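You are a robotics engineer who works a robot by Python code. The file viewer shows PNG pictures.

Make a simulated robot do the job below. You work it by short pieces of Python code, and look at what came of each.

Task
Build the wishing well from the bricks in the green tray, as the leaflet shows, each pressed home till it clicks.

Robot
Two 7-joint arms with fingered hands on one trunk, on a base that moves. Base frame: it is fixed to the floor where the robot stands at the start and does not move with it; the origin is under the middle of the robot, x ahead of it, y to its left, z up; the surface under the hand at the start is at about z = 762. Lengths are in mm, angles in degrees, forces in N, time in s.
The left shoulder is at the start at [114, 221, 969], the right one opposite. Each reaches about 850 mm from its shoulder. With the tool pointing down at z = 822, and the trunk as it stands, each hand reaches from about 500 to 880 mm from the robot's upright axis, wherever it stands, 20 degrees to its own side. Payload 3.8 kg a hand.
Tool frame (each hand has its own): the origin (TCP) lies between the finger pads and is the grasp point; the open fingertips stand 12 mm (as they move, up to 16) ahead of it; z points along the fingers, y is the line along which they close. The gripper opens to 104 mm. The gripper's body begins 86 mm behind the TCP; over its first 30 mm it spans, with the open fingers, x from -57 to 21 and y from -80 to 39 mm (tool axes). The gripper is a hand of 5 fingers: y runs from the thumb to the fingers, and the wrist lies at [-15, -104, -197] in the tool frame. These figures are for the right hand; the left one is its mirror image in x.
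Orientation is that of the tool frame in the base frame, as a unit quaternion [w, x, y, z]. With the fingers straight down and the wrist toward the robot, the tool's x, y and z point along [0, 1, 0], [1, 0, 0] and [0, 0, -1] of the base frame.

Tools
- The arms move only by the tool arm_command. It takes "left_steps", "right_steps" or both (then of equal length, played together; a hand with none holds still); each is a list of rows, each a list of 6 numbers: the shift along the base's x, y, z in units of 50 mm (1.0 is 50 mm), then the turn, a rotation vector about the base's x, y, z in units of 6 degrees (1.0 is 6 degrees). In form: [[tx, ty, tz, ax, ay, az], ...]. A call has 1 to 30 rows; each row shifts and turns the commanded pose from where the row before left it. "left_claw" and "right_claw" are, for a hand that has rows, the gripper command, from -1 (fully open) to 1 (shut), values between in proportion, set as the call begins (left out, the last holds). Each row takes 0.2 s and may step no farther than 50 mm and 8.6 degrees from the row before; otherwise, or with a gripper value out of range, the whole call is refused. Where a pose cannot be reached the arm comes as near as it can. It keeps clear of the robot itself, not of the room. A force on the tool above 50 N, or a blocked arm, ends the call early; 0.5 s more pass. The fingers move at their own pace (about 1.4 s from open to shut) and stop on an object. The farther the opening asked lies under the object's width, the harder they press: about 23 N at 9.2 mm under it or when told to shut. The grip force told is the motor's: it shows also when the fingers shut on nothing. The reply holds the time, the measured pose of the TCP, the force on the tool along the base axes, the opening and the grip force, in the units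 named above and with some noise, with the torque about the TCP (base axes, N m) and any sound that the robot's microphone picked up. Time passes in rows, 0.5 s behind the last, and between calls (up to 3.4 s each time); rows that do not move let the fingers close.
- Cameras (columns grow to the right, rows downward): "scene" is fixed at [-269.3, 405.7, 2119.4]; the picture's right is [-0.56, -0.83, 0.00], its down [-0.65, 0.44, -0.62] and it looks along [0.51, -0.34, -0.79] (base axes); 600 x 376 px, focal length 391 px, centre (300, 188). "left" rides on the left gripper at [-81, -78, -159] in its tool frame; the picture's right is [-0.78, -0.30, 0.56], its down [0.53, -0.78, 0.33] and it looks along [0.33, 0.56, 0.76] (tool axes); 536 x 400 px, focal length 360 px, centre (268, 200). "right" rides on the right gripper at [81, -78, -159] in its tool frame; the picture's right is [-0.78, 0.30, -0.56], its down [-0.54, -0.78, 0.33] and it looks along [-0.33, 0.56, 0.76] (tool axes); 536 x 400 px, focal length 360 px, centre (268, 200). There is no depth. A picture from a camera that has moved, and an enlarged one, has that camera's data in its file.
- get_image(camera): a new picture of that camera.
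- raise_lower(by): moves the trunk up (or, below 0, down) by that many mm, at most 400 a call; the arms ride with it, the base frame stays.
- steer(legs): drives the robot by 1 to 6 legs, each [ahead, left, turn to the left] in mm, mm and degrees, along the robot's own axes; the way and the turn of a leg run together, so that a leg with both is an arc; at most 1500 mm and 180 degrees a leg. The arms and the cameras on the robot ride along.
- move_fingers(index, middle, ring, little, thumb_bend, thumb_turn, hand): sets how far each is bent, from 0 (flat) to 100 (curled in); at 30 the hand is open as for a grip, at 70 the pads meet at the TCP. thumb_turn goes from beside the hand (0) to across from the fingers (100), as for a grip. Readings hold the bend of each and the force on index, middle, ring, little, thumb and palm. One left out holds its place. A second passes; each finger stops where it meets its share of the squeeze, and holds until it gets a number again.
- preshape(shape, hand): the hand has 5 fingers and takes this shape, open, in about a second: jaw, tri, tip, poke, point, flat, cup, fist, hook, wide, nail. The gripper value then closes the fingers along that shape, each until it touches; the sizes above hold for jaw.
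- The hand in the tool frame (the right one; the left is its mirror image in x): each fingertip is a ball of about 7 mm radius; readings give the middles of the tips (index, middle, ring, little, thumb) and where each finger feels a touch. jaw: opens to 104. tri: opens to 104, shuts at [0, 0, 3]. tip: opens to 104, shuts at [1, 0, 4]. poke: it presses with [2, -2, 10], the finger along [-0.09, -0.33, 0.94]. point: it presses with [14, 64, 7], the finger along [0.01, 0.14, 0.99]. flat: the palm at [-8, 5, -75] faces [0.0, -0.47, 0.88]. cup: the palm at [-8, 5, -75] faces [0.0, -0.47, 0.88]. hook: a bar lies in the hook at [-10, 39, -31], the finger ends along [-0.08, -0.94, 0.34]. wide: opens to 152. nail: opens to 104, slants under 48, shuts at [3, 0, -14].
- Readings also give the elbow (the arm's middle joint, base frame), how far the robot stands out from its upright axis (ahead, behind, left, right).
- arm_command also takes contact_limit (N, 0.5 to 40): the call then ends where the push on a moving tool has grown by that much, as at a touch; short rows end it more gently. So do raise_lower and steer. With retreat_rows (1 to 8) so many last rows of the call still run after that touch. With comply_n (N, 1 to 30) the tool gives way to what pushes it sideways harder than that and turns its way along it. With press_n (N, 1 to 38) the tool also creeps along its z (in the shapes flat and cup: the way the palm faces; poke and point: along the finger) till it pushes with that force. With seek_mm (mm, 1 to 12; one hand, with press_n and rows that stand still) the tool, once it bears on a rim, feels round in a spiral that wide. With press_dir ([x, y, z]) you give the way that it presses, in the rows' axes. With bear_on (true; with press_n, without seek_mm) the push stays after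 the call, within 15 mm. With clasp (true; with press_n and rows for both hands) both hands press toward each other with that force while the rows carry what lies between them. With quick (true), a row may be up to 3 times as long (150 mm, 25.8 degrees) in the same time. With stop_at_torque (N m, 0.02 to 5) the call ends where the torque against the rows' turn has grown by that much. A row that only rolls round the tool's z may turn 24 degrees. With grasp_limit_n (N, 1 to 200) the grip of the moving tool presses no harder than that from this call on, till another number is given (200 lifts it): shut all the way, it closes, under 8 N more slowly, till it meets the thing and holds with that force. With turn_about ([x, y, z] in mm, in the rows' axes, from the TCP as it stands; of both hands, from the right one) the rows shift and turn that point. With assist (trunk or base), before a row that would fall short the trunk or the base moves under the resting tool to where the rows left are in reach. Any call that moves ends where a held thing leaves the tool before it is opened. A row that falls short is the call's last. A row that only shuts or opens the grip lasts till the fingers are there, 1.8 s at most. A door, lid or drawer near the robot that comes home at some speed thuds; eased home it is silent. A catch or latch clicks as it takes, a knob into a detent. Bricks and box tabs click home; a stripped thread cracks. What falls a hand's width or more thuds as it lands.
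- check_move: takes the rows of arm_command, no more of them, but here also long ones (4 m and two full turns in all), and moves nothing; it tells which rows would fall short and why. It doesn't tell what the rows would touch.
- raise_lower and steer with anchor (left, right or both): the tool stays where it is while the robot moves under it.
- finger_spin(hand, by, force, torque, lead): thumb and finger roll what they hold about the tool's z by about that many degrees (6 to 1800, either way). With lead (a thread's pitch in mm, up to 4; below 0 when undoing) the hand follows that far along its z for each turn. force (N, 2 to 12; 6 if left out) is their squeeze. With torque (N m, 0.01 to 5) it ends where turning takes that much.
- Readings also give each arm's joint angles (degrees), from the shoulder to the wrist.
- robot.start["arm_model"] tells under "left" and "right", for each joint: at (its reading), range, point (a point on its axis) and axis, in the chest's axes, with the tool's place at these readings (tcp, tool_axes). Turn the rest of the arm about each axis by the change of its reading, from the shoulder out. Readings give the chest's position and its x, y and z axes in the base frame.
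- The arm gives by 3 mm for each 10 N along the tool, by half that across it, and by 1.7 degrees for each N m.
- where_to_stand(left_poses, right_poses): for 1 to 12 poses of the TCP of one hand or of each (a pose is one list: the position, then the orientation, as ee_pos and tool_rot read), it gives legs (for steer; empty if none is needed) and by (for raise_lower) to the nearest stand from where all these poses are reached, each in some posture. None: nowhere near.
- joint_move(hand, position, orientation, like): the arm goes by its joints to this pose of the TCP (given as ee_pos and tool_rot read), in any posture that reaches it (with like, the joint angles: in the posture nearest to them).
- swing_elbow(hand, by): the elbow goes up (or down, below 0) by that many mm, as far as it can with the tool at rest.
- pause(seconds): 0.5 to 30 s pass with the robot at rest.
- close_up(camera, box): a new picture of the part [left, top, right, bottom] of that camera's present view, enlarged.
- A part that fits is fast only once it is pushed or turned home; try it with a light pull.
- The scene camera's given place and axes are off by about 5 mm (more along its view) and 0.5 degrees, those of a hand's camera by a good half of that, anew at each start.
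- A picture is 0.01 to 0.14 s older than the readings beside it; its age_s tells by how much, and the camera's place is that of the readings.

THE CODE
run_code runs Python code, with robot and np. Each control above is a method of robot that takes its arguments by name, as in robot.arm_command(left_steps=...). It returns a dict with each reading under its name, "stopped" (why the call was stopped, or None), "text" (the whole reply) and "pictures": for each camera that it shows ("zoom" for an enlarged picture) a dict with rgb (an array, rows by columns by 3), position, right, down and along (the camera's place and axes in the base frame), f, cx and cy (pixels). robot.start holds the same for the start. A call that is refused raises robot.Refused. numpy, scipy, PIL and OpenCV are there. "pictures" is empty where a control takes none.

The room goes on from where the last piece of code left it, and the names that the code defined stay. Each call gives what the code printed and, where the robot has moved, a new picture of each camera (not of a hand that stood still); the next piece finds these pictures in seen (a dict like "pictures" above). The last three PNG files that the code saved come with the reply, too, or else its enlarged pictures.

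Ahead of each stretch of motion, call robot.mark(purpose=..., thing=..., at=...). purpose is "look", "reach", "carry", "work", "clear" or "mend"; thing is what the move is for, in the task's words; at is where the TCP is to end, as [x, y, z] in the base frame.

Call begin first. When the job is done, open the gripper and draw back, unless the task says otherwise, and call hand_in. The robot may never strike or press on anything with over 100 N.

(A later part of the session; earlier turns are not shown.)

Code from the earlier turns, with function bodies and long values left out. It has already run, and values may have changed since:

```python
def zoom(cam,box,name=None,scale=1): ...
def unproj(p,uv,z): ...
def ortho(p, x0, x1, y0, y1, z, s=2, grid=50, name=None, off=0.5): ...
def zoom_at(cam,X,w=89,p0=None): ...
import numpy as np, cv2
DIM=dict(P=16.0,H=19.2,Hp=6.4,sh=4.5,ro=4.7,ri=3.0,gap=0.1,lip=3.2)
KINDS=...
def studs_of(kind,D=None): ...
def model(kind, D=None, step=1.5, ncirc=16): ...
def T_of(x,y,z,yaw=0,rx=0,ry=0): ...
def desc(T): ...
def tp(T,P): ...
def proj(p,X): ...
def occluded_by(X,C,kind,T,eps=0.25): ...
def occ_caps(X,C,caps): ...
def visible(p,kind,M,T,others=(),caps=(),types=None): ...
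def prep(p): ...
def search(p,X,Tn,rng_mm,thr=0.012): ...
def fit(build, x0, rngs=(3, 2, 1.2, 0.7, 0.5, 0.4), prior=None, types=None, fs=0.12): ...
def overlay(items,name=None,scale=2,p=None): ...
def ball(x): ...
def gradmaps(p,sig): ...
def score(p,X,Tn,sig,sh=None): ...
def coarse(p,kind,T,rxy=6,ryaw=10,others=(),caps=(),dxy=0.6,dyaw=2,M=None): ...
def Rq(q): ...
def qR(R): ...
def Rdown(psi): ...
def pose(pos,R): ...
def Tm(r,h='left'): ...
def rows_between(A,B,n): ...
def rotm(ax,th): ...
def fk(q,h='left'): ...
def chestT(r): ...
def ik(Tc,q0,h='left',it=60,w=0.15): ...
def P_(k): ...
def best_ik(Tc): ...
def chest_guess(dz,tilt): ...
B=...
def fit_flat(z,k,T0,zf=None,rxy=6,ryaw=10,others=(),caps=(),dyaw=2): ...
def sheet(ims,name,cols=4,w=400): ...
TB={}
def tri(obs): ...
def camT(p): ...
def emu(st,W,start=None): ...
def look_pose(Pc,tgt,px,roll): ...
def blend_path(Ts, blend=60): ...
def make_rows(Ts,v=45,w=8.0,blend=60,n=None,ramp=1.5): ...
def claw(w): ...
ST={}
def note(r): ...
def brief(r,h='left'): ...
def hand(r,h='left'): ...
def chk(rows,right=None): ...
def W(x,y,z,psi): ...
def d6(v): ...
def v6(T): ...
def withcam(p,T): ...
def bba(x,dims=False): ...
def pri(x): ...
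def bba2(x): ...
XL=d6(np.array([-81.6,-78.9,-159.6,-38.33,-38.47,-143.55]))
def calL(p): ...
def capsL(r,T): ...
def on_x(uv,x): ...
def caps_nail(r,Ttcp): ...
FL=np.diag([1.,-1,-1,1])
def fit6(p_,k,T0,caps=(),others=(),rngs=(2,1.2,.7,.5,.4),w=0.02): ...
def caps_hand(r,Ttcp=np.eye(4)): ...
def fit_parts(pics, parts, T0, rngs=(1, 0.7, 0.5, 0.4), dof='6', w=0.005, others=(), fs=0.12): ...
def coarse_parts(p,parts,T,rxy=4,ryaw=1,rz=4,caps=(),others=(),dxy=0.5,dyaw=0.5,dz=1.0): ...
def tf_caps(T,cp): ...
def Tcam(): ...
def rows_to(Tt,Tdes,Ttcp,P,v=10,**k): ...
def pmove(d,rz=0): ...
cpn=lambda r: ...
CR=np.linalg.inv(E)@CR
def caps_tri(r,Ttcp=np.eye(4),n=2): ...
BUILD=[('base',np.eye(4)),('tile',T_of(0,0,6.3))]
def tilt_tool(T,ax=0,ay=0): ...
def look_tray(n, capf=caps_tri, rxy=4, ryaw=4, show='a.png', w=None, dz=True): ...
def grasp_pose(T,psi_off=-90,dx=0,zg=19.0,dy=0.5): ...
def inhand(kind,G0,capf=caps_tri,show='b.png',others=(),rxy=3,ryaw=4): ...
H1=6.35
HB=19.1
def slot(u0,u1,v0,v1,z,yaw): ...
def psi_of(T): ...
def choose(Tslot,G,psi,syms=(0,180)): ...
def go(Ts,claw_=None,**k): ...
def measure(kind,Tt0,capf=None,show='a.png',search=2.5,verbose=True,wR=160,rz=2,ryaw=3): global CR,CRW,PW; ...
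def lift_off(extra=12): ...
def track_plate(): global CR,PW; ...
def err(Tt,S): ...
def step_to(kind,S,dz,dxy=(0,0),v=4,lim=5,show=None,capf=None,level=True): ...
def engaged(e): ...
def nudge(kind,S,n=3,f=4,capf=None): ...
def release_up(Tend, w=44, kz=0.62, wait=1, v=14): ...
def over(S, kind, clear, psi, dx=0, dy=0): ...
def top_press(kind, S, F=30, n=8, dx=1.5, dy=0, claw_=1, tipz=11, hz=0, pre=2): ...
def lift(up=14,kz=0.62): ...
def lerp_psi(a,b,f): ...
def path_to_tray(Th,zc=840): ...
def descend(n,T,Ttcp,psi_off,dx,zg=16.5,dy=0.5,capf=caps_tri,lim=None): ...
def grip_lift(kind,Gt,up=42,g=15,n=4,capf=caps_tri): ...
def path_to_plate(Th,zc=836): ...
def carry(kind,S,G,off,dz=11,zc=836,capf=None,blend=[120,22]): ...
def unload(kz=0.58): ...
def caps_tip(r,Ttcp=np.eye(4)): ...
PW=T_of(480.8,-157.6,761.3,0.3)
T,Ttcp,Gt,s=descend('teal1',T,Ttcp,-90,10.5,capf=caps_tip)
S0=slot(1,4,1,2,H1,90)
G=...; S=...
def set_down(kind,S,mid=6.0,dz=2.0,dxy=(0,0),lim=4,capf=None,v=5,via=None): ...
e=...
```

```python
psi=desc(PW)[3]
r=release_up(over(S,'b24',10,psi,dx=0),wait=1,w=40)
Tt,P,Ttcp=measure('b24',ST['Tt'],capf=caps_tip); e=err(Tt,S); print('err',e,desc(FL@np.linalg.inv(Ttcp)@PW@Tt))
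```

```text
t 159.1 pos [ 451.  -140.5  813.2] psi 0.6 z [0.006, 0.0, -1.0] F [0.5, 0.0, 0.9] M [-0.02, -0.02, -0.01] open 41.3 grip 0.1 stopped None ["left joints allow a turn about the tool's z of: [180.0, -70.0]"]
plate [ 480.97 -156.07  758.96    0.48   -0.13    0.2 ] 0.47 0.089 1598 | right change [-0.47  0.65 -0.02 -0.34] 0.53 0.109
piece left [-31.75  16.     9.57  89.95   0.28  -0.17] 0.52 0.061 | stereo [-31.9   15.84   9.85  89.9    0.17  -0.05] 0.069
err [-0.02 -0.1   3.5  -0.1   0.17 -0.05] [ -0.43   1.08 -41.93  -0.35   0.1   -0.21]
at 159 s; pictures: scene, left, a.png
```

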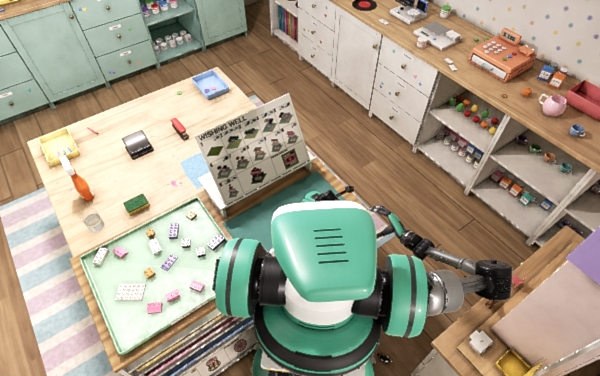

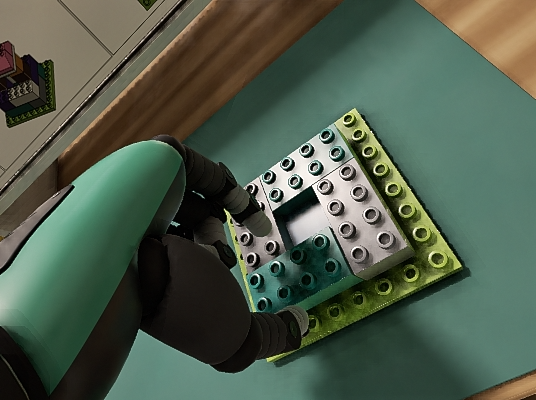

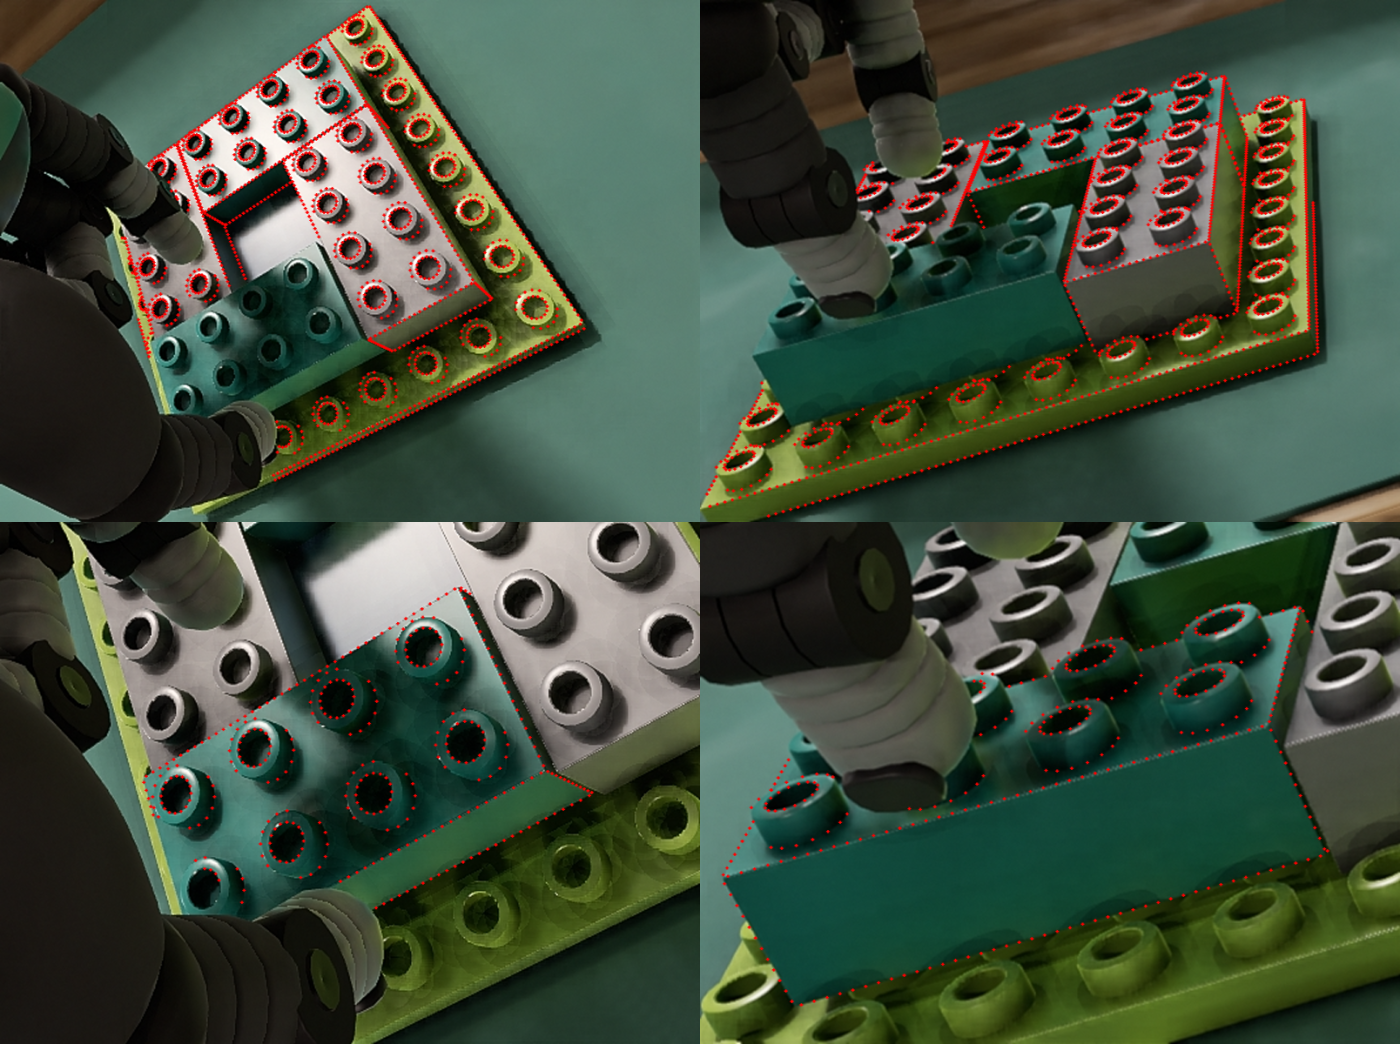

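```python
r=top_press('b24',S,F=38,n=11,dx=0.6,dy=-0.5,claw_=1,pre=2)
Tt,P,Ttcp=measure('b24',T_of(0,0,0.5)@S,capf=caps_tip); e=err(Tt,S); print('err',e)
```

```text
t 161.8 pos [ 449.4 -142.7  808.1] psi 0.6 z [0.008, 0.0, -1.0] F [0.3, -0.4, 1.2] M [0.02, -0.02, 0.02] open 0.0 grip 14.9 stopped None ["left joints allow a turn about the tool's z of: [170.0, -70.0]"]
t 164.1 pos [ 449.7 -144.   802.8] psi 0.5 z [0.011, -0.014, -1.0] F [-0.6, 2.41, 29.27] M [0.11, 0.1, -0.03] open 0.0 grip 14.8 stopped None ["left joints allow a turn about the tool's z of: [170.0, -60.0]", 'heard: click']
 tips [[-2.5, 2.0, 4.8], [8.7, -3.9, -47.1], [25.3, -6.7, -56.4], [36.0, -8.1, -62.4], [4.9, -5.4, 2.7]] bend [70.0, 93.0, 95.0, 96.0, 70.0, 100.0] ff [22.3, 0.0, 0.1, 0.1, 29.8, 0.0] q [33.7, -0.6, -41.2, 80.8, -18.9, -95.4, 77.1] [('left_touch', [[-3.3, 4.4, 8.3], None, None, None, [6.3, -5.6, 8.9]])]
plate [ 481.1  -157.38  760.66    0.34   -0.22    0.18] 0.47 0.088 1456 | right change [ 1.94 -1.68 -1.85  0.01] 0.39 0.107
piece left [-31.16  15.94   5.36  89.87  -0.67  -0.75] 0.46 0.072 | stereo [-31.85  15.86   6.42  89.87  -0.03   0.08] 0.074
err [ 0.03 -0.08  0.07 -0.13 -0.03  0.08]
at 164 s; pictures: scene, left, a.png
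```

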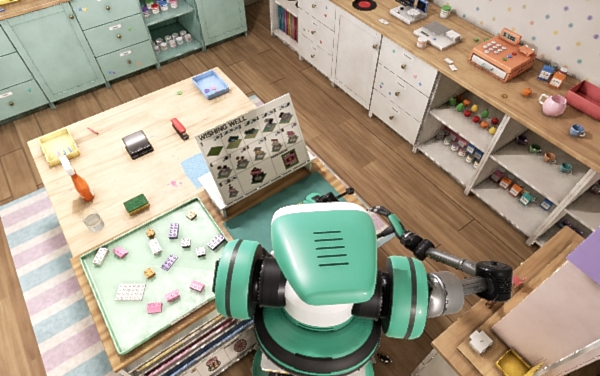

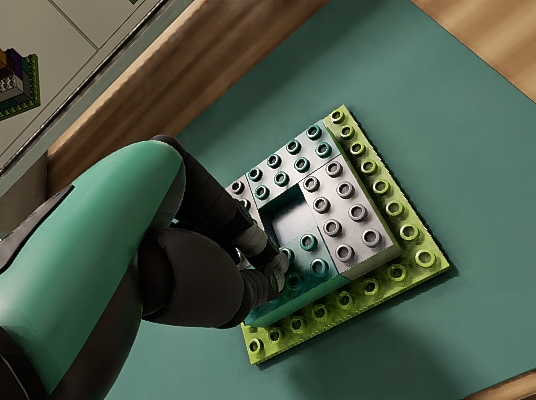

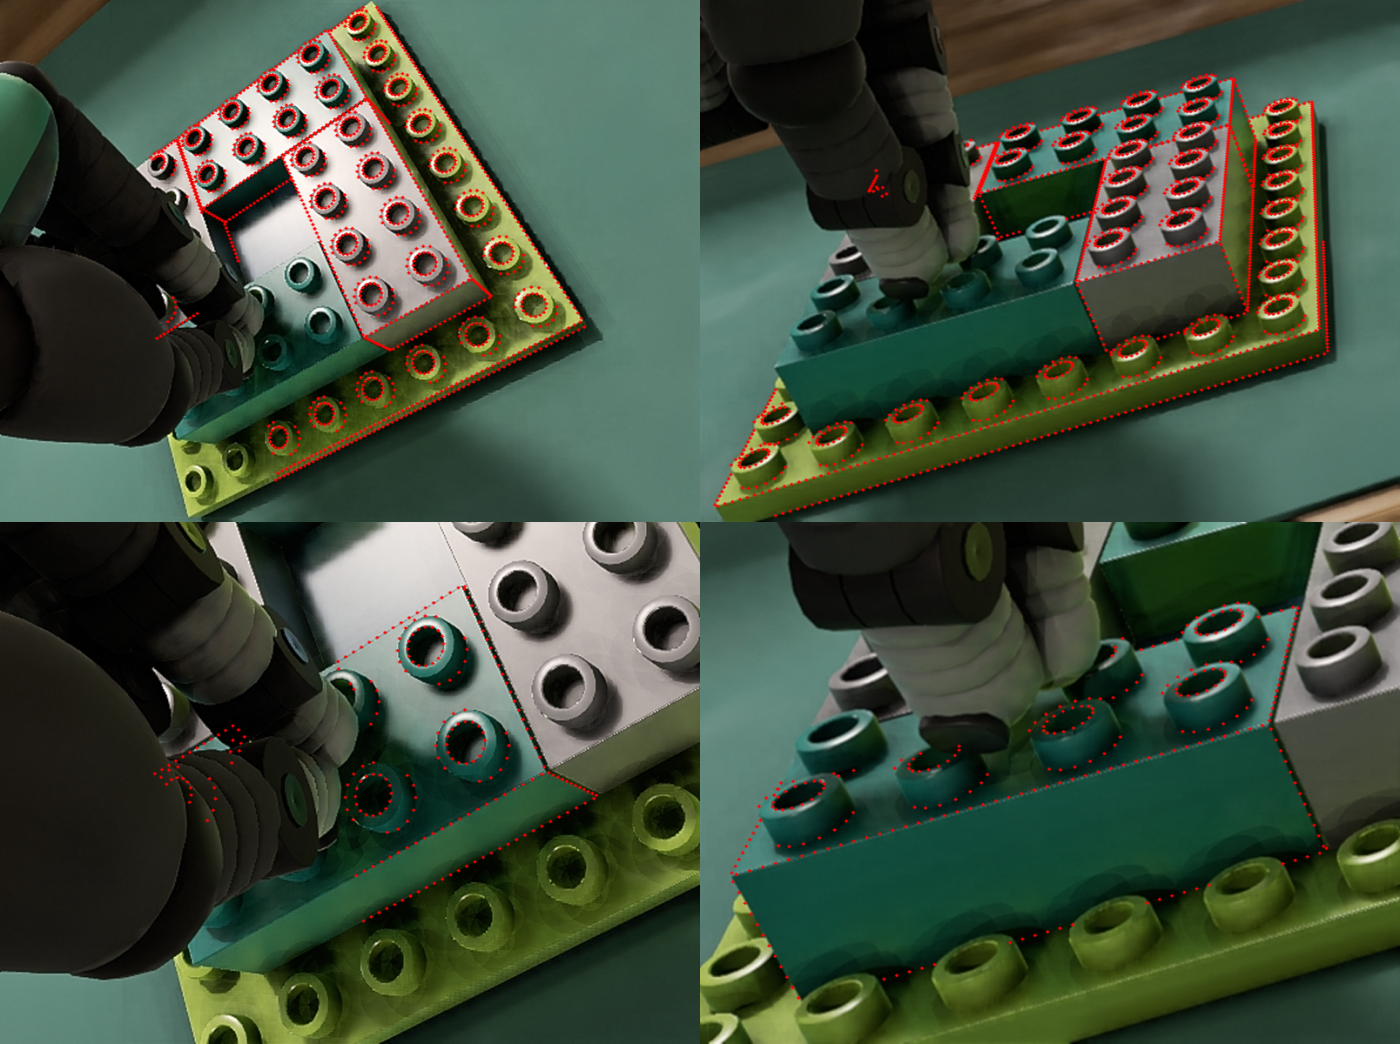

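```python
BUILD.append(('b24',S.copy())); del TB['teal1']
def build_top(): return 761+max(A[2,3]+DIM[KINDS[k][2]]+4.2 for k,A in BUILD)
def reach(n,thing,psi_off,dx,w=44,zh=47,zg=16.5,capf=caps_tip,up=16,dy=0.5):
    Th=grasp_pose(TB[n],psi_off,dx=dx,zg=zh,dy=dy); Tg=grasp_pose(TB[n],psi_off,dx=dx,zg=zg,dy=dy)
    if ST['r']['left_ft_force'][2]>2.5:
        robot.mark(purpose='clear',thing=ST['thing'],at=[float(x) for x in Tm(ST['r'])[:3,3]+[0,0,up]]); lift(up=up)
    ST['thing']=thing; robot.mark(purpose='reach',thing=thing,at=[float(x) for x in Tg[:3,3]])
    r=go(path_to_tray(Th,zc=max(836,build_top()+32)),claw_=claw(w),blend=[20,120,25])
    if r is None: return None
    E,s,inf=track_plate(); print('plate change',desc(E),s)
    return look_tray(n,capf)
def reach_ok(n,psi_off,dx=0,zh=47,zg=16.5):
    Th=grasp_pose(TB[n],psi_off,dx=dx,zg=zh); P_=path_to_tray(Th,zc=max(836,build_top()+32))
    rows=make_rows(P_+[grasp_pose(TB[n],psi_off,dx=dx,zg=zg)],blend=[20,120,25,1]); rows[0][2]+=max(0,ST['r']['left_ft_force'][2])*0.62/50
    t=chk(rows[:30]); print(n,'psi %.0f'%psi_of(Th),len(rows),t.split('\n')[0][:260])
for n,o in(('pur2',-90),('pur2',90),('pur1',90),('wh1',-90),('wh2',90),('wh2',-90)): reach_ok(n,o)
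for n in TB: print(n,desc(TB[n])[:4])
```

```text
pur2 psi -119 20 left hand would fall short: row 19, 20 (row 19: the arm is stretched; short by 8.0 mm and 0.0 degrees; the last pose is in reach with the trunk moved by -150.0 mm; with assist the robot looks for a place from which the rows are in reach)
pur2 psi 61 16 every row is in reach
pur1 psi 16 13 every row is in reach
wh1 psi -91 18 every row is in reach
wh2 psi 46 22 every row is in reach
wh2 psi -134 23 left hand would fall short: row 18, 19, 20, 21, 22, 23 (row 18: the arm is stretched; short by 37.0 mm and 5.0 degrees; no clear posture reaches the last pose from here; it does with the base 0.0 mm ahead and 200.0 to the left and the trunk moved by -150.0; wi
pur1 [564.56 257.85 765.9  -74.25]
pur2 [705.16 375.92 765.9  -29.11]
wh1 [678.27 464.68 765.9   -0.8 ]
br1 [625.64 357.6  765.9  -25.2 ]
br2 [557.74 326.14 765.9  -15.61]
or1 [582.88 522.35 765.9    9.57]
or2 [735.65 286.58 765.9   20.03]
round [744.85 457.17 765.9   36.48]
p24 [588.11 444.55 765.9  -60.05]
s1 [ 438.86  396.39  765.9  -145.02]
s2 [456.   485.13 765.9  -94.57]
wh2 [751.23 651.34 765.9  -43.97]
p46 [553.19 607.05 765.9   56.32]
s3 [446.83 556.57 765.9   62.14]
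s4 [ 729.5   583.25  765.9  -155.95]
at 164 s; pictures: scene
```

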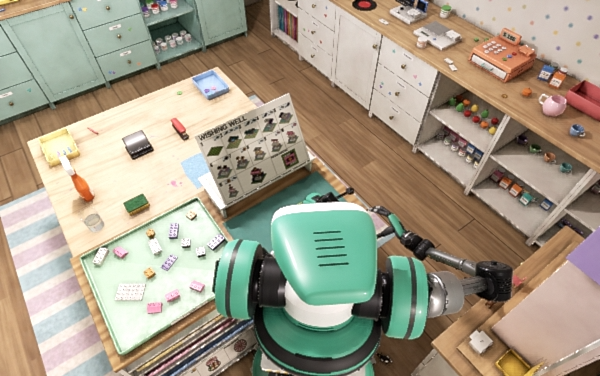

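```python
def pick(n,thing,psi_off,dx,S0,psi,syms=(0,180),zg=17.0,w=44,capf=caps_tip):
    global G,S,Gt
    kind=B[n][0]
    o=reach(n,thing,psi_off,dx,w=w,zg=zg,capf=capf)
    if o is None: return False
    T,Ttcp,s=o
    if s<0.4 or np.linalg.norm(T[:3,3]-TB[n][:3,3])>6: print('unexpected at hover'); return False
    T,Ttcp,Gt,s=descend(n,T,Ttcp,psi_off,dx,zg=zg,capf=capf)
    ST['dest']=[float(x) for x in tp(PW@S0,[0,0,zg+3.5])]
    if not(s>0.4 and abs(Gt[1,3])<3 and zg-2.5<Gt[2,3]<zg+1.2 and abs(ST['r']['left_ft_force'][2])<3): print('unexpected before closing'); return False
    G=grip_lift(kind,Gt,capf=capf)
    S=choose(S0,G,psi,syms); Tp=PW@S@np.linalg.inv(G); print('place at',Tp[:3,3],psi_of(Tp),Tp[:3,2]); return True
PW=T_of(480.8,-156.8,761.0,0.4)
ok=pick('pur1','purple 2x4 brick',90,4,slot(5,6,3,6,H1+HB,0),-90)
```

```text
t 165.0 pos [ 448.7 -139.4  823.3] psi 0.6 z [-0.0, 0.003, -1.0] F [0.3, 0.1, 0.4] M [-0.04, 0.02, -0.02] open 0.0 grip 14.8 stopped None ["left joints allow a turn about the tool's z of: [180.0, -50.0]"]
t 167.8 pos [567.8 253.5 812.1] psi 15.8 z [0.0, 0.0, -1.0] F [0.0, 0.2, -0.2] M [0.03, 0.0, 0.0] open 41.4 grip 0.1 stopped None ["left joints allow a turn about the tool's z of: [240.0, -190.0]"]
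plate change [ 1.31  2.07  0.55 -0.09 -0.43 -0.49] 0.333
pur1 [564.59 257.96 764.8  -74.18] moved [ 0.03  0.1  -1.1   0.07] score 0.534 0.055 341 in tool [ 4.4  -1.09 46.8 ]
t 169.1 pos [566.3 255.3 784.8] psi 15.8 z [0.0, 0.0, -1.0] F [0.7, 0.1, -1.0] M [0.01, -0.01, -0.02] open 41.4 grip 0.2 stopped None ["left joints allow a turn about the tool's z of: [70.0, -190.0]"]
pur1 [564.83 256.3  765.17 -74.16] moved [ 0.24 -1.65  0.37  0.02] score 0.552 0.06 300 in tool [ 2.29  0.15 18.07]
t 170.8 pos [566.4 255.2 784.3] psi 15.8 z [0.0, 0.0, -1.0] F [-0.15, -0.04, 0.12] M [0.01, 0.03, -0.03] open 24.5 grip 15.1 stopped None ["left joints allow a turn about the tool's z of: [70.0, -190.0]"]
 tips [[-0.6, 20.0, 4.2], [8.9, -4.0, -54.9], [25.2, -7.2, -62.7], [36.2, -8.3, -67.9], [0.0, -21.6, 3.0]] bend [59.0, 98.0, 100.0, 100.0, 61.0, 100.0] ff [15.1, 0.1, 0.1, 0.1, 15.1, 0.0] q [-19.4, 35.7, 8.1, 121.4, 1.5, -81.8, 69.0] [('left_touch', [[-1.3, 16.4, 3.8], None, None, None, [0.3, -15.3, 3.2]])]
t 171.9 pos [564.6 254.4 825.8] psi 15.8 z [0.0, 0.0, -1.0] F [-0.1, -0.3, -0.6] M [0.01, -0.02, -0.01] open 24.5 grip 14.9 stopped None ["left joints allow a turn about the tool's z of: [240.0, -40.0]"]
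 tips [[-0.6, 20.0, 4.2], [8.7, -3.1, -58.3], [24.8, -4.5, -64.8], [37.0, -5.1, -71.3], [0.0, -21.6, 3.0]] bend [59.0, 100.0, 100.0, 100.0, 61.0, 100.0] ff [15.2, 0.0, 0.1, 0.0, 15.1, 0.0] q [-18.9, 37.7, 11.6, 126.9, 5.3, -88.1, 67.4] [('left_touch', [[-0.8, 16.3, 4.1], None, None, None, [0.0, -16.4, 2.3]])]
in hand [  2.4   -0.26 -17.36 179.22   0.42   0.43] score 0.56 0.054 297 [0.09 0.13 0.21 0.18 0.16 0.11]
place at [ 494.42 -188.23  803.79] -88.82000081492336 [ 0.01 -0.01 -1.  ]
at 172 s; pictures: scene, left, a.png, b.png
```

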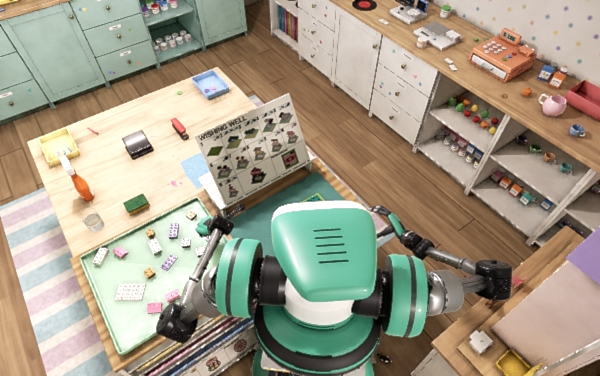

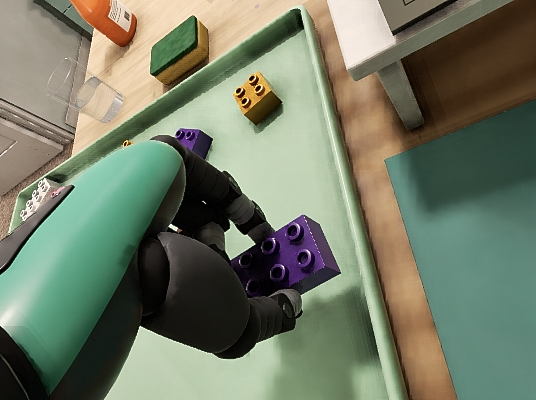

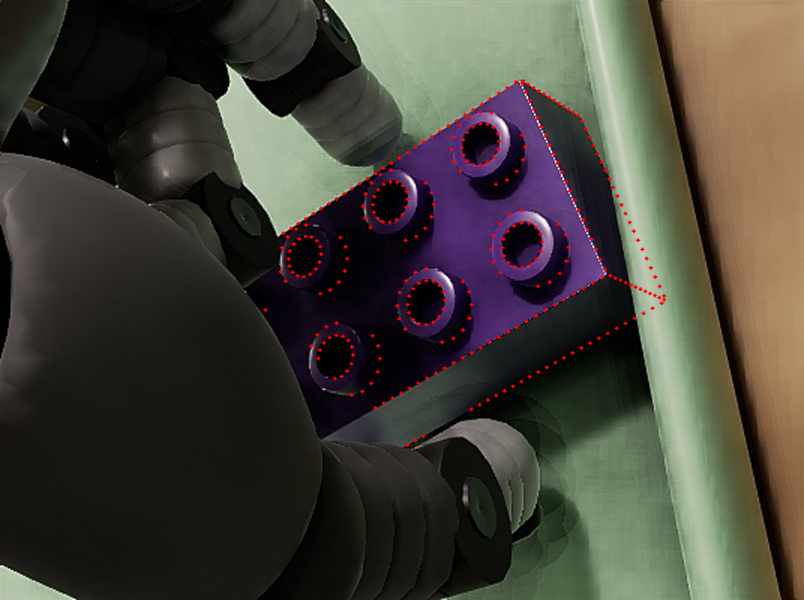

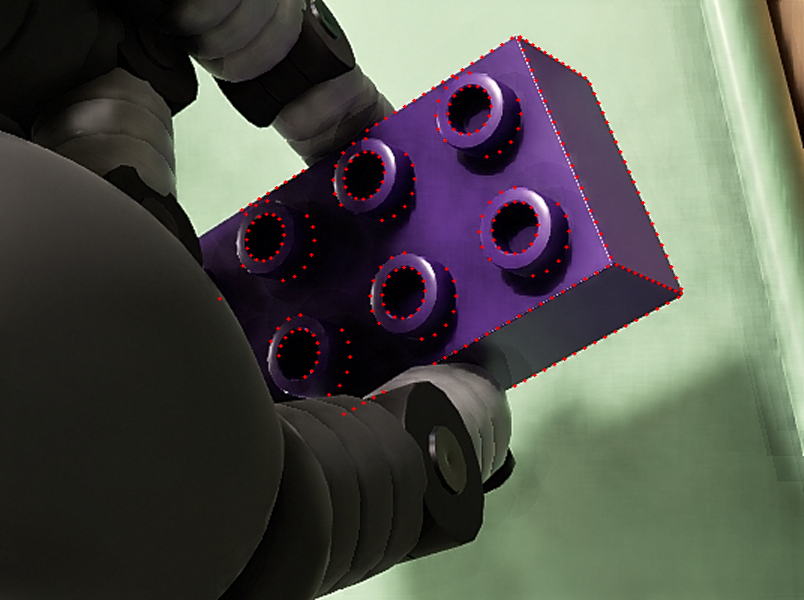

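```python
def track_right(cpP=(),oth=(),wR=None):
    global CR
    hmax=max(A[2,3]+DIM[KINDS[k][2]] for k,A in BUILD); wR=wR or int(max(160,110+hmax*1.5))
    pR=withcam(robot.get_image(camera='right')['pictures']['right'],CR)
    zq=withcam(zoom_at('right',[0,0,hmax*0.42],w=wR,p0=pR),CR)
    E0,s=coarse_parts(zq,BUILD,np.eye(4),4.2,0.5,4.5,cpP,oth,dxy=0.7,dz=1.5)
    if s<0.35:
        E1,s1=coarse_parts(zq,BUILD,np.eye(4),12,4,0,cpP,oth,dxy=0.8,dyaw=1); E1,s1=coarse_parts(zq,BUILD,E1,3,1,4,cpP,oth,dz=2)
        if s1>s: E0,s=E1,s1
    E,inf=fit_parts([(zq,cpP)],BUILD,E0,others=[(k,E0@A) for k,A in oth],w=0.02)
    CR=np.linalg.inv(E)@CR; return E,s,inf,withcam(pR,CR)
def track_plate(): return track_right()[:3]
def measure(kind,Tt0,capf=None,show='a.png',search=2.5,verbose=True,wR=None,rz=2,ryaw=3):
    global CR,PW
    r=ST['r']; cp=(capf or caps_tip)(r); Ttcp=Tcam(); pL=withcam(robot.get_image(camera='left')['pictures']['left'],XL)
    hmax=max(A[2,3] for k,A in BUILD); oth=[(kind,Tt0)] if kind else []
    cpP=tf_caps(np.linalg.inv(PW)@Ttcp,cp)
    E,s,inf,pR=track_right(cpP,oth,wR); imR=overlay(inf['items'],scale=1.5); msg='right change %s %.2f %.3f'%(desc(E)[:4],s,inf['rms'])
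    if np.hypot(*E[:2,3])>3.5: PW=T_of(*desc(PW@T_of(E[0,3],E[1,3],0,desc(E)[3]))[:4])
    P0=np.linalg.inv(Ttcp)@PW; oth=[(kind,P0@Tt0)] if kind else []
    c=np.array([[a,b,0] for a in(-66,66) for b in(-66,66)]+[[a,b,hmax+24] for a in(-48,48) for b in(-48,48)])
    uv=proj(pL,tp(P0,c)); l,t=np.clip(uv.min(0),[150,0],[536,400]); rr,bb=np.clip(uv.max(0),0,[536,400])
    zb=withcam(zoom('left',[l,t,rr,bb]),XL)
    P1,s=coarse_parts(zb,BUILD,P0,4.2,0.5,4.5,cp,oth,dxy=0.7,dz=1.5)
    if s<0.3: P1,s=coarse_parts(zb,BUILD,P0,7,1.5,4.5,cp,oth,dxy=0.7,dz=1.5)
    P,inf=fit_parts([(zb,cp)],BUILD,P1,others=oth); ims=[overlay(inf['items'],scale=1.5),imR]
    Pi=np.linalg.inv(P); cpP=tf_caps(Pi,cp); PWn=Ttcp@P
    if verbose: print('plate',desc(PWn),'%.2f %.3f'%(s,inf['rms']),inf['n'],'|',msg)
    ST['ok']=s>0.3
    if s>0.3: PW=T_of(*desc(PWn)[:4])
    Tt=None
    if kind:
        n,m=KINDS[kind][:2]; ctr=tp(Tt0,[0,0,DIM[KINDS[kind][2]]*0.6]); pLp=withcam(pL,Pi@XL)
        zl=withcam(zoom_at('left',ctr,w=int(np.clip(np.hypot(n,m)*16*2.3+20,110,300)),p0=pLp),Pi@XL); zr2=withcam(zoom_at('right',ctr,w=int(max(89,n*22)),p0=pR),CR)
        me=[(kind,np.eye(4))]
        T0,s=coarse_parts(zl,me,Tt0,search,ryaw,rz,cpP,BUILD,dyaw=1)
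        TL_,i1=fit_parts([(zl,cpP)],me,T0,others=BUILD,rngs=(1.5,1,.7,.5,.4))
        Tt,inf=fit_parts([(zl,cpP),(zr2,cpP)],me,TL_,others=BUILD,rngs=(1.5,1,.7,.5,.4))
        if verbose: print('piece left',desc(TL_),'%.2f %.3f'%(s,i1['rms']),'| stereo',desc(Tt),inf['rms'])
        ST['ok']=ST['ok'] and inf['rms']<0.1 and np.linalg.norm(TL_[:3,3]-Tt[:3,3])<1.5
        ims+=[overlay(inf['items'],p=zl,scale=1.5),overlay(inf['items'],p=zr2,scale=1.5)]
    if show: sheet(ims,show,2,700)
    ST.update(Tt=Tt,P=P,Ttcp=Ttcp)
    return Tt,P,Ttcp
E,s,inf=track_plate(); print(desc(E),s,inf['rms'])
e=carry('b24',S,G,(0,0),dz=11,zc=836,blend=[70,18])
```

```text
[-3.14 -0.62  1.7   0.07  0.29  0.26] 0.468 0.108
t 175.5 pos [ 494.5 -189.5  814.3] psi -88.9 z [0.002, -0.004, -1.0] F [0.1, -0.2, 0.2] M [0.0, -0.07, 0.0] open 24.5 grip 15.3 stopped None ["left joints allow a turn about the tool's z of: [50.0, -120.0]"]
plate [ 481.26 -157.52  761.7     0.4     0.07    0.28] 0.48 0.080 1139 | right change [-0.19  0.08 -0.04  0.01] 0.51 0.105
piece left [  14.79  -32.48   35.86 -179.33    0.4     0.5 ] 0.61 0.052 | stereo [  14.74  -32.59   35.75 -179.41    0.33    0.78] 0.08
err [-1.2  -0.72 10.3   0.59  0.33  0.78] True
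at 175 s; pictures: scene, left, a.png
```

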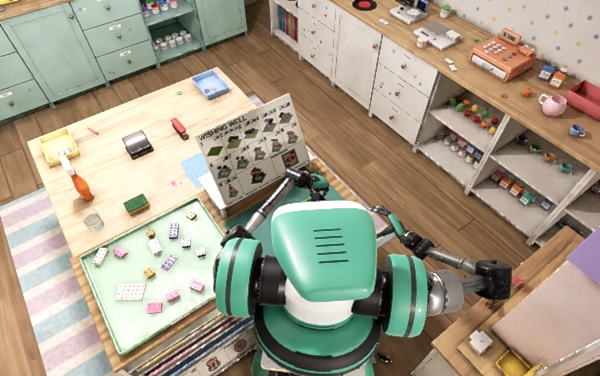

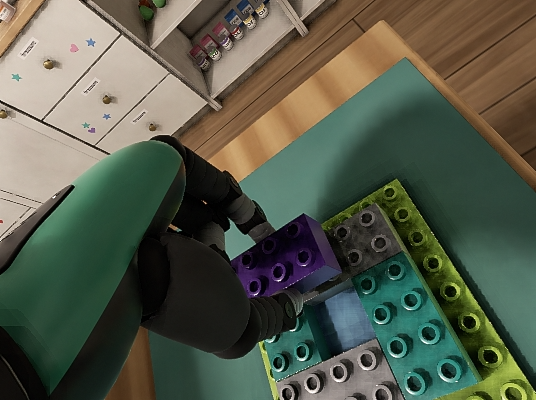

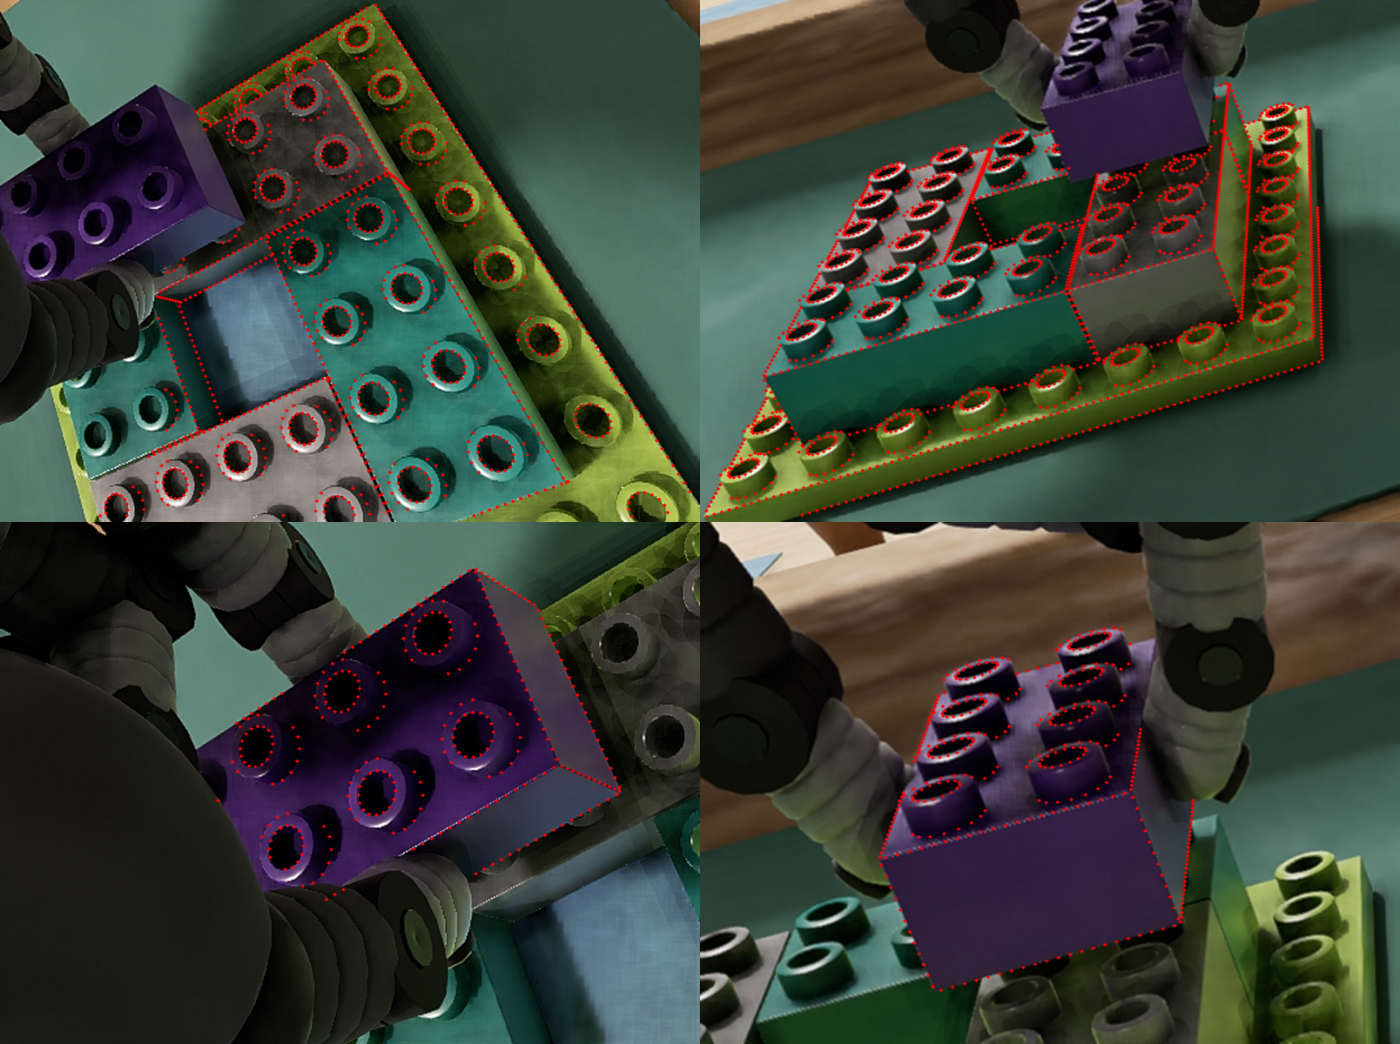

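```python
def seat(kind,S,dxy=(0,0),via=None,capf=caps_tip,n=3):
    e=set_down(kind,S,dxy=dxy,capf=capf,via=via)
    robot.mark(purpose='work',thing=ST['thing'],at=ST['dest'])
    if np.hypot(e[0],e[1])<2.2 and e[2]<5.5: e=nudge(kind,S,n=n,capf=capf)
    print('engaged',engaged(e)); hand(ST['r']); return e
e=seat('b24',S)
```

```text
t 176.3 pos [ 495.4 -189.5  807.5] psi -89.2 z [0.016, -0.018, -1.0] F [-0.2, -0.7, 2.0] M [0.01, -0.01, 0.03] open 24.5 grip 14.9 stopped None ["left joints allow a turn about the tool's z of: [50.0, -120.0]"]
plate [ 482.64 -157.05  761.97    0.42   -0.05    0.12] 0.49 0.085 1114 | right change [ 0.    0.2  -0.07 -0.02] 0.51 0.106
piece left [  16.11  -32.19   29.29 -179.94   -0.12   -0.07] 0.56 0.054 | stereo [  16.06  -32.25   29.29 -179.93   -0.24    0.09] 0.076
err [ 0.13 -0.38  3.84  0.07 -0.24  0.09] True
t 177.3 pos [ 495.3 -189.   807.1] psi -89.2 z [0.016, -0.022, -1.0] F [0.53, -1.27, 3.53] M [0.01, -0.01, 0.0] open 24.5 grip 15.1 stopped None ["left joints allow a turn about the tool's z of: [50.0, -120.0]"]
plate [ 482.03 -157.21  761.12    0.45    0.17    0.12] 0.52 0.082 1135 | right change [ 0.28 -0.34 -0.03  0.  ] 0.49 0.104
piece left [ 15.94 -31.79  28.91 179.98  -0.29  -0.1 ] 0.58 0.052 | stereo [ 15.93 -31.85  28.84 180.    -0.37   0.04] 0.072
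err [-0.01  0.03  3.39 -0.   -0.37  0.04]
engaged True
 tips [[-0.6, 20.0, 4.2], [8.7, -3.1, -58.3], [25.2, -4.0, -64.9], [37.0, -5.1, -71.3], [-0.7, -19.8, 3.1]] bend [59.0, 100.0, 100.0, 100.0, 61.0, 100.0] ff [16.3, 0.0, 0.0, 0.0, 14.7, 0.1] q [45.8, 15.4, -40.3, 70.4, 47.7, -59.4, -21.8] [('left_touch', [[-0.7, 16.9, 3.7], None, None, None, [-0.9, -15.0, 3.1]])]
at 177 s; pictures: scene, left, a.png
```

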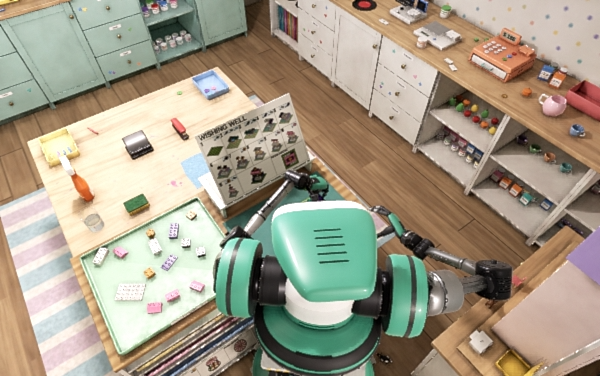

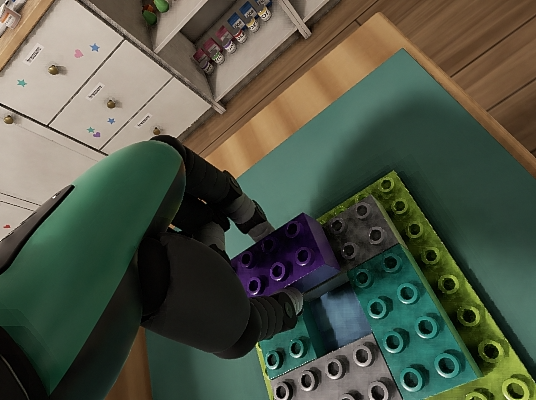

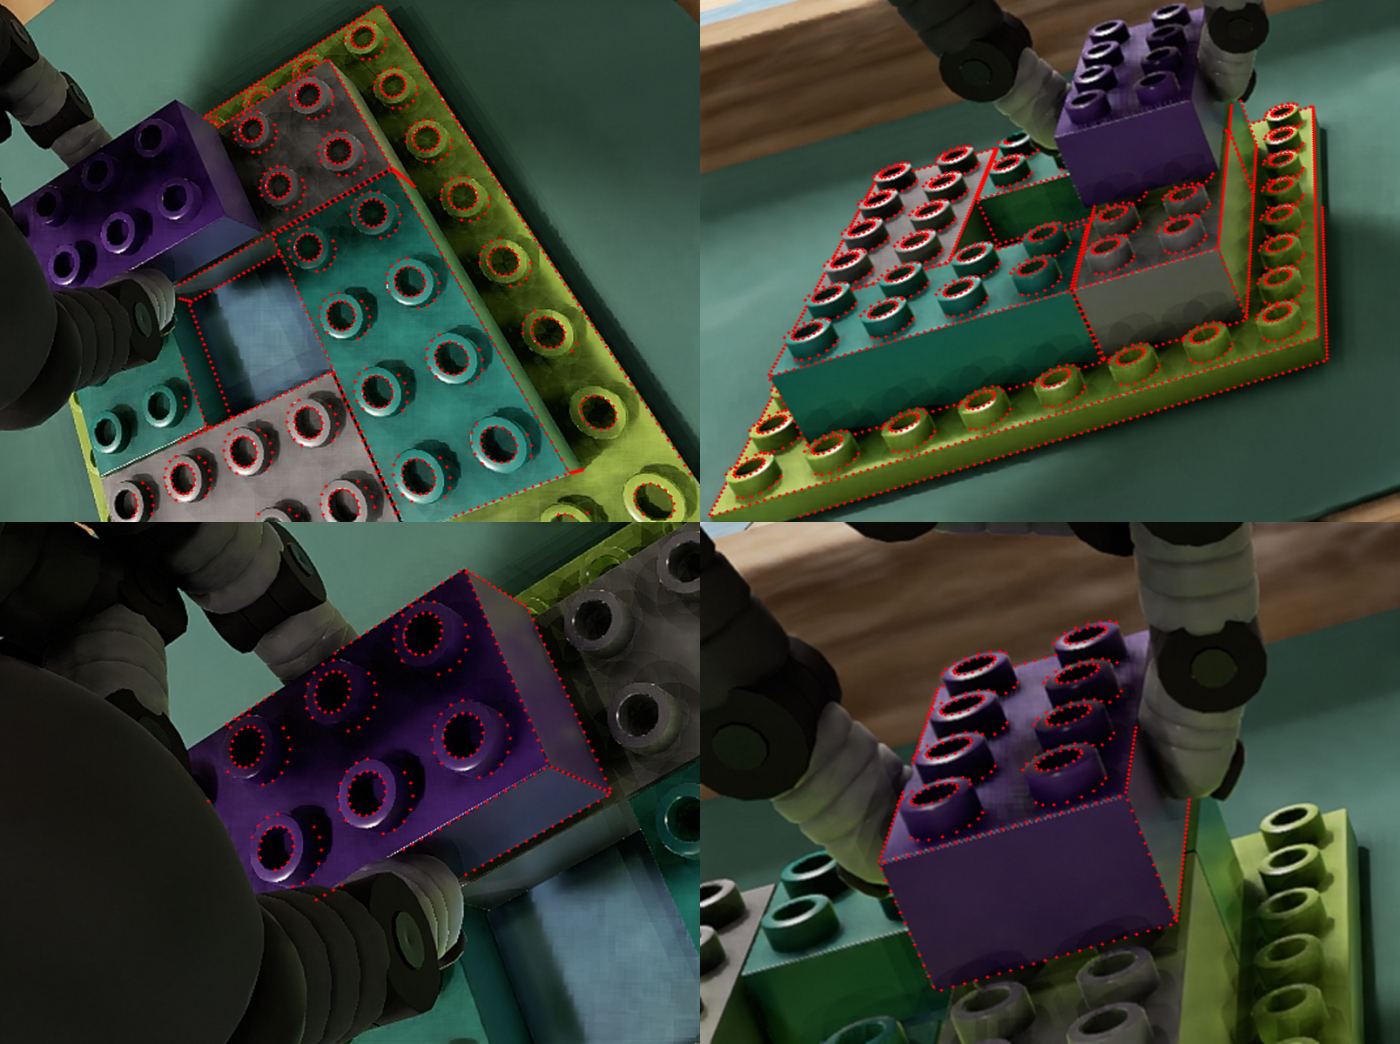

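```python
def finish(kind,S,name,psi,F=38,n=11,w=42,capf=caps_tip,dx=0.6,dy=-0.5):
    r=release_up(over(S,kind,11,desc(PW)[3]+psi,dx=dx),wait=1,w=w)
    Tt,P,Ttcp=measure(kind,ST['Tt'],capf=capf); e=err(Tt,S); print('err after release',e)
    if not (np.hypot(e[0],e[1])<0.6 and e[2]<3.85 and abs(e[3])<1.2): print('NOT SQUARE'); return False
    r=top_press(kind,S,F=F,n=n,dx=dx,dy=dy,claw_=1,pre=2)
    Tt,P,Ttcp=measure(kind,T_of(0,0,0.3)@S,capf=capf); e=err(Tt,S); print('err',e)
    ok='click' in r['text'] and abs(e[2])<0.3
    if ok: BUILD.append((kind,S.copy())); del TB[name]
    print('DONE' if ok else 'NOT HOME'); return ok
ok=finish('b24',S,'pur1',-90)
```

```text
t 178.6 pos [ 499.3 -187.1  830.6] psi -89.5 z [-0.0, 0.006, -1.0] F [-0.1, 0.1, 0.2] M [0.0, 0.0, 0.02] open 39.4 grip 0.1 stopped None ["left joints allow a turn about the tool's z of: [50.0, -120.0]"]
plate [ 482.97 -156.07  762.09    0.31    0.16    0.16] 0.47 0.077 1278 | right change [-0.19  0.24 -0.01  0.01] 0.49 0.106
piece left [ 15.97 -31.86  28.73 179.95  -0.29  -0.06] 0.59 0.048 | stereo [  15.94  -31.85   28.82 -179.98   -0.4    -0.02] 0.071
err after release [ 0.    0.02  3.37  0.02 -0.4  -0.02]
t 179.7 pos [ 496.6 -189.5  826.7] psi -89.8 z [-0.002, 0.008, -1.0] F [-0.5, -0.1, 0.5] M [0.02, 0.0, 0.0] open 16.5 grip 0.0 stopped None ["left joints allow a turn about the tool's z of: [40.0, -120.0]"]
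t 182.1 pos [ 497.1 -190.7  819.8] psi -89.5 z [0.004, -0.008, -1.0] F [0.93, 4.46, 26.66] M [0.34, 0.14, 0.07] open 0.8 grip 15.4 stopped None ["left joints allow a turn about the tool's z of: [40.0, -120.0]", 'heard: click']
 tips [[-1.1, 5.6, 4.3], [8.3, -2.0, -58.8], [25.0, -5.1, -64.9], [37.6, -6.2, -70.4], [-1.0, -11.0, 2.7]] bend [70.0, 100.0, 100.0, 100.0, 69.0, 100.0] ff [24.6, 0.0, 0.1, 0.0, 53.1, 0.0] q [48.0, 14.1, -40.0, 67.9, 48.6, -61.3, -22.5] [('left_touch', [[-1.8, 6.7, 10.8], None, None, None, [-1.1, -11.9, 9.5]])]
plate [ 482.03 -157.52  761.49    0.32    0.17    0.23] 0.50 0.078 1157 | right change [ 2.08 -2.52 -2.1  -0.02] 0.51 0.105
piece left [ 16.04 -31.81  25.45 179.99   0.15  -0.39] 0.55 0.067 | stereo [ 15.98 -31.98  25.33 179.97  -0.25  -0.12] 0.085
err [ 0.04 -0.11 -0.12 -0.03 -0.25 -0.12]
DONE
at 182 s; pictures: scene, left, a.png
```

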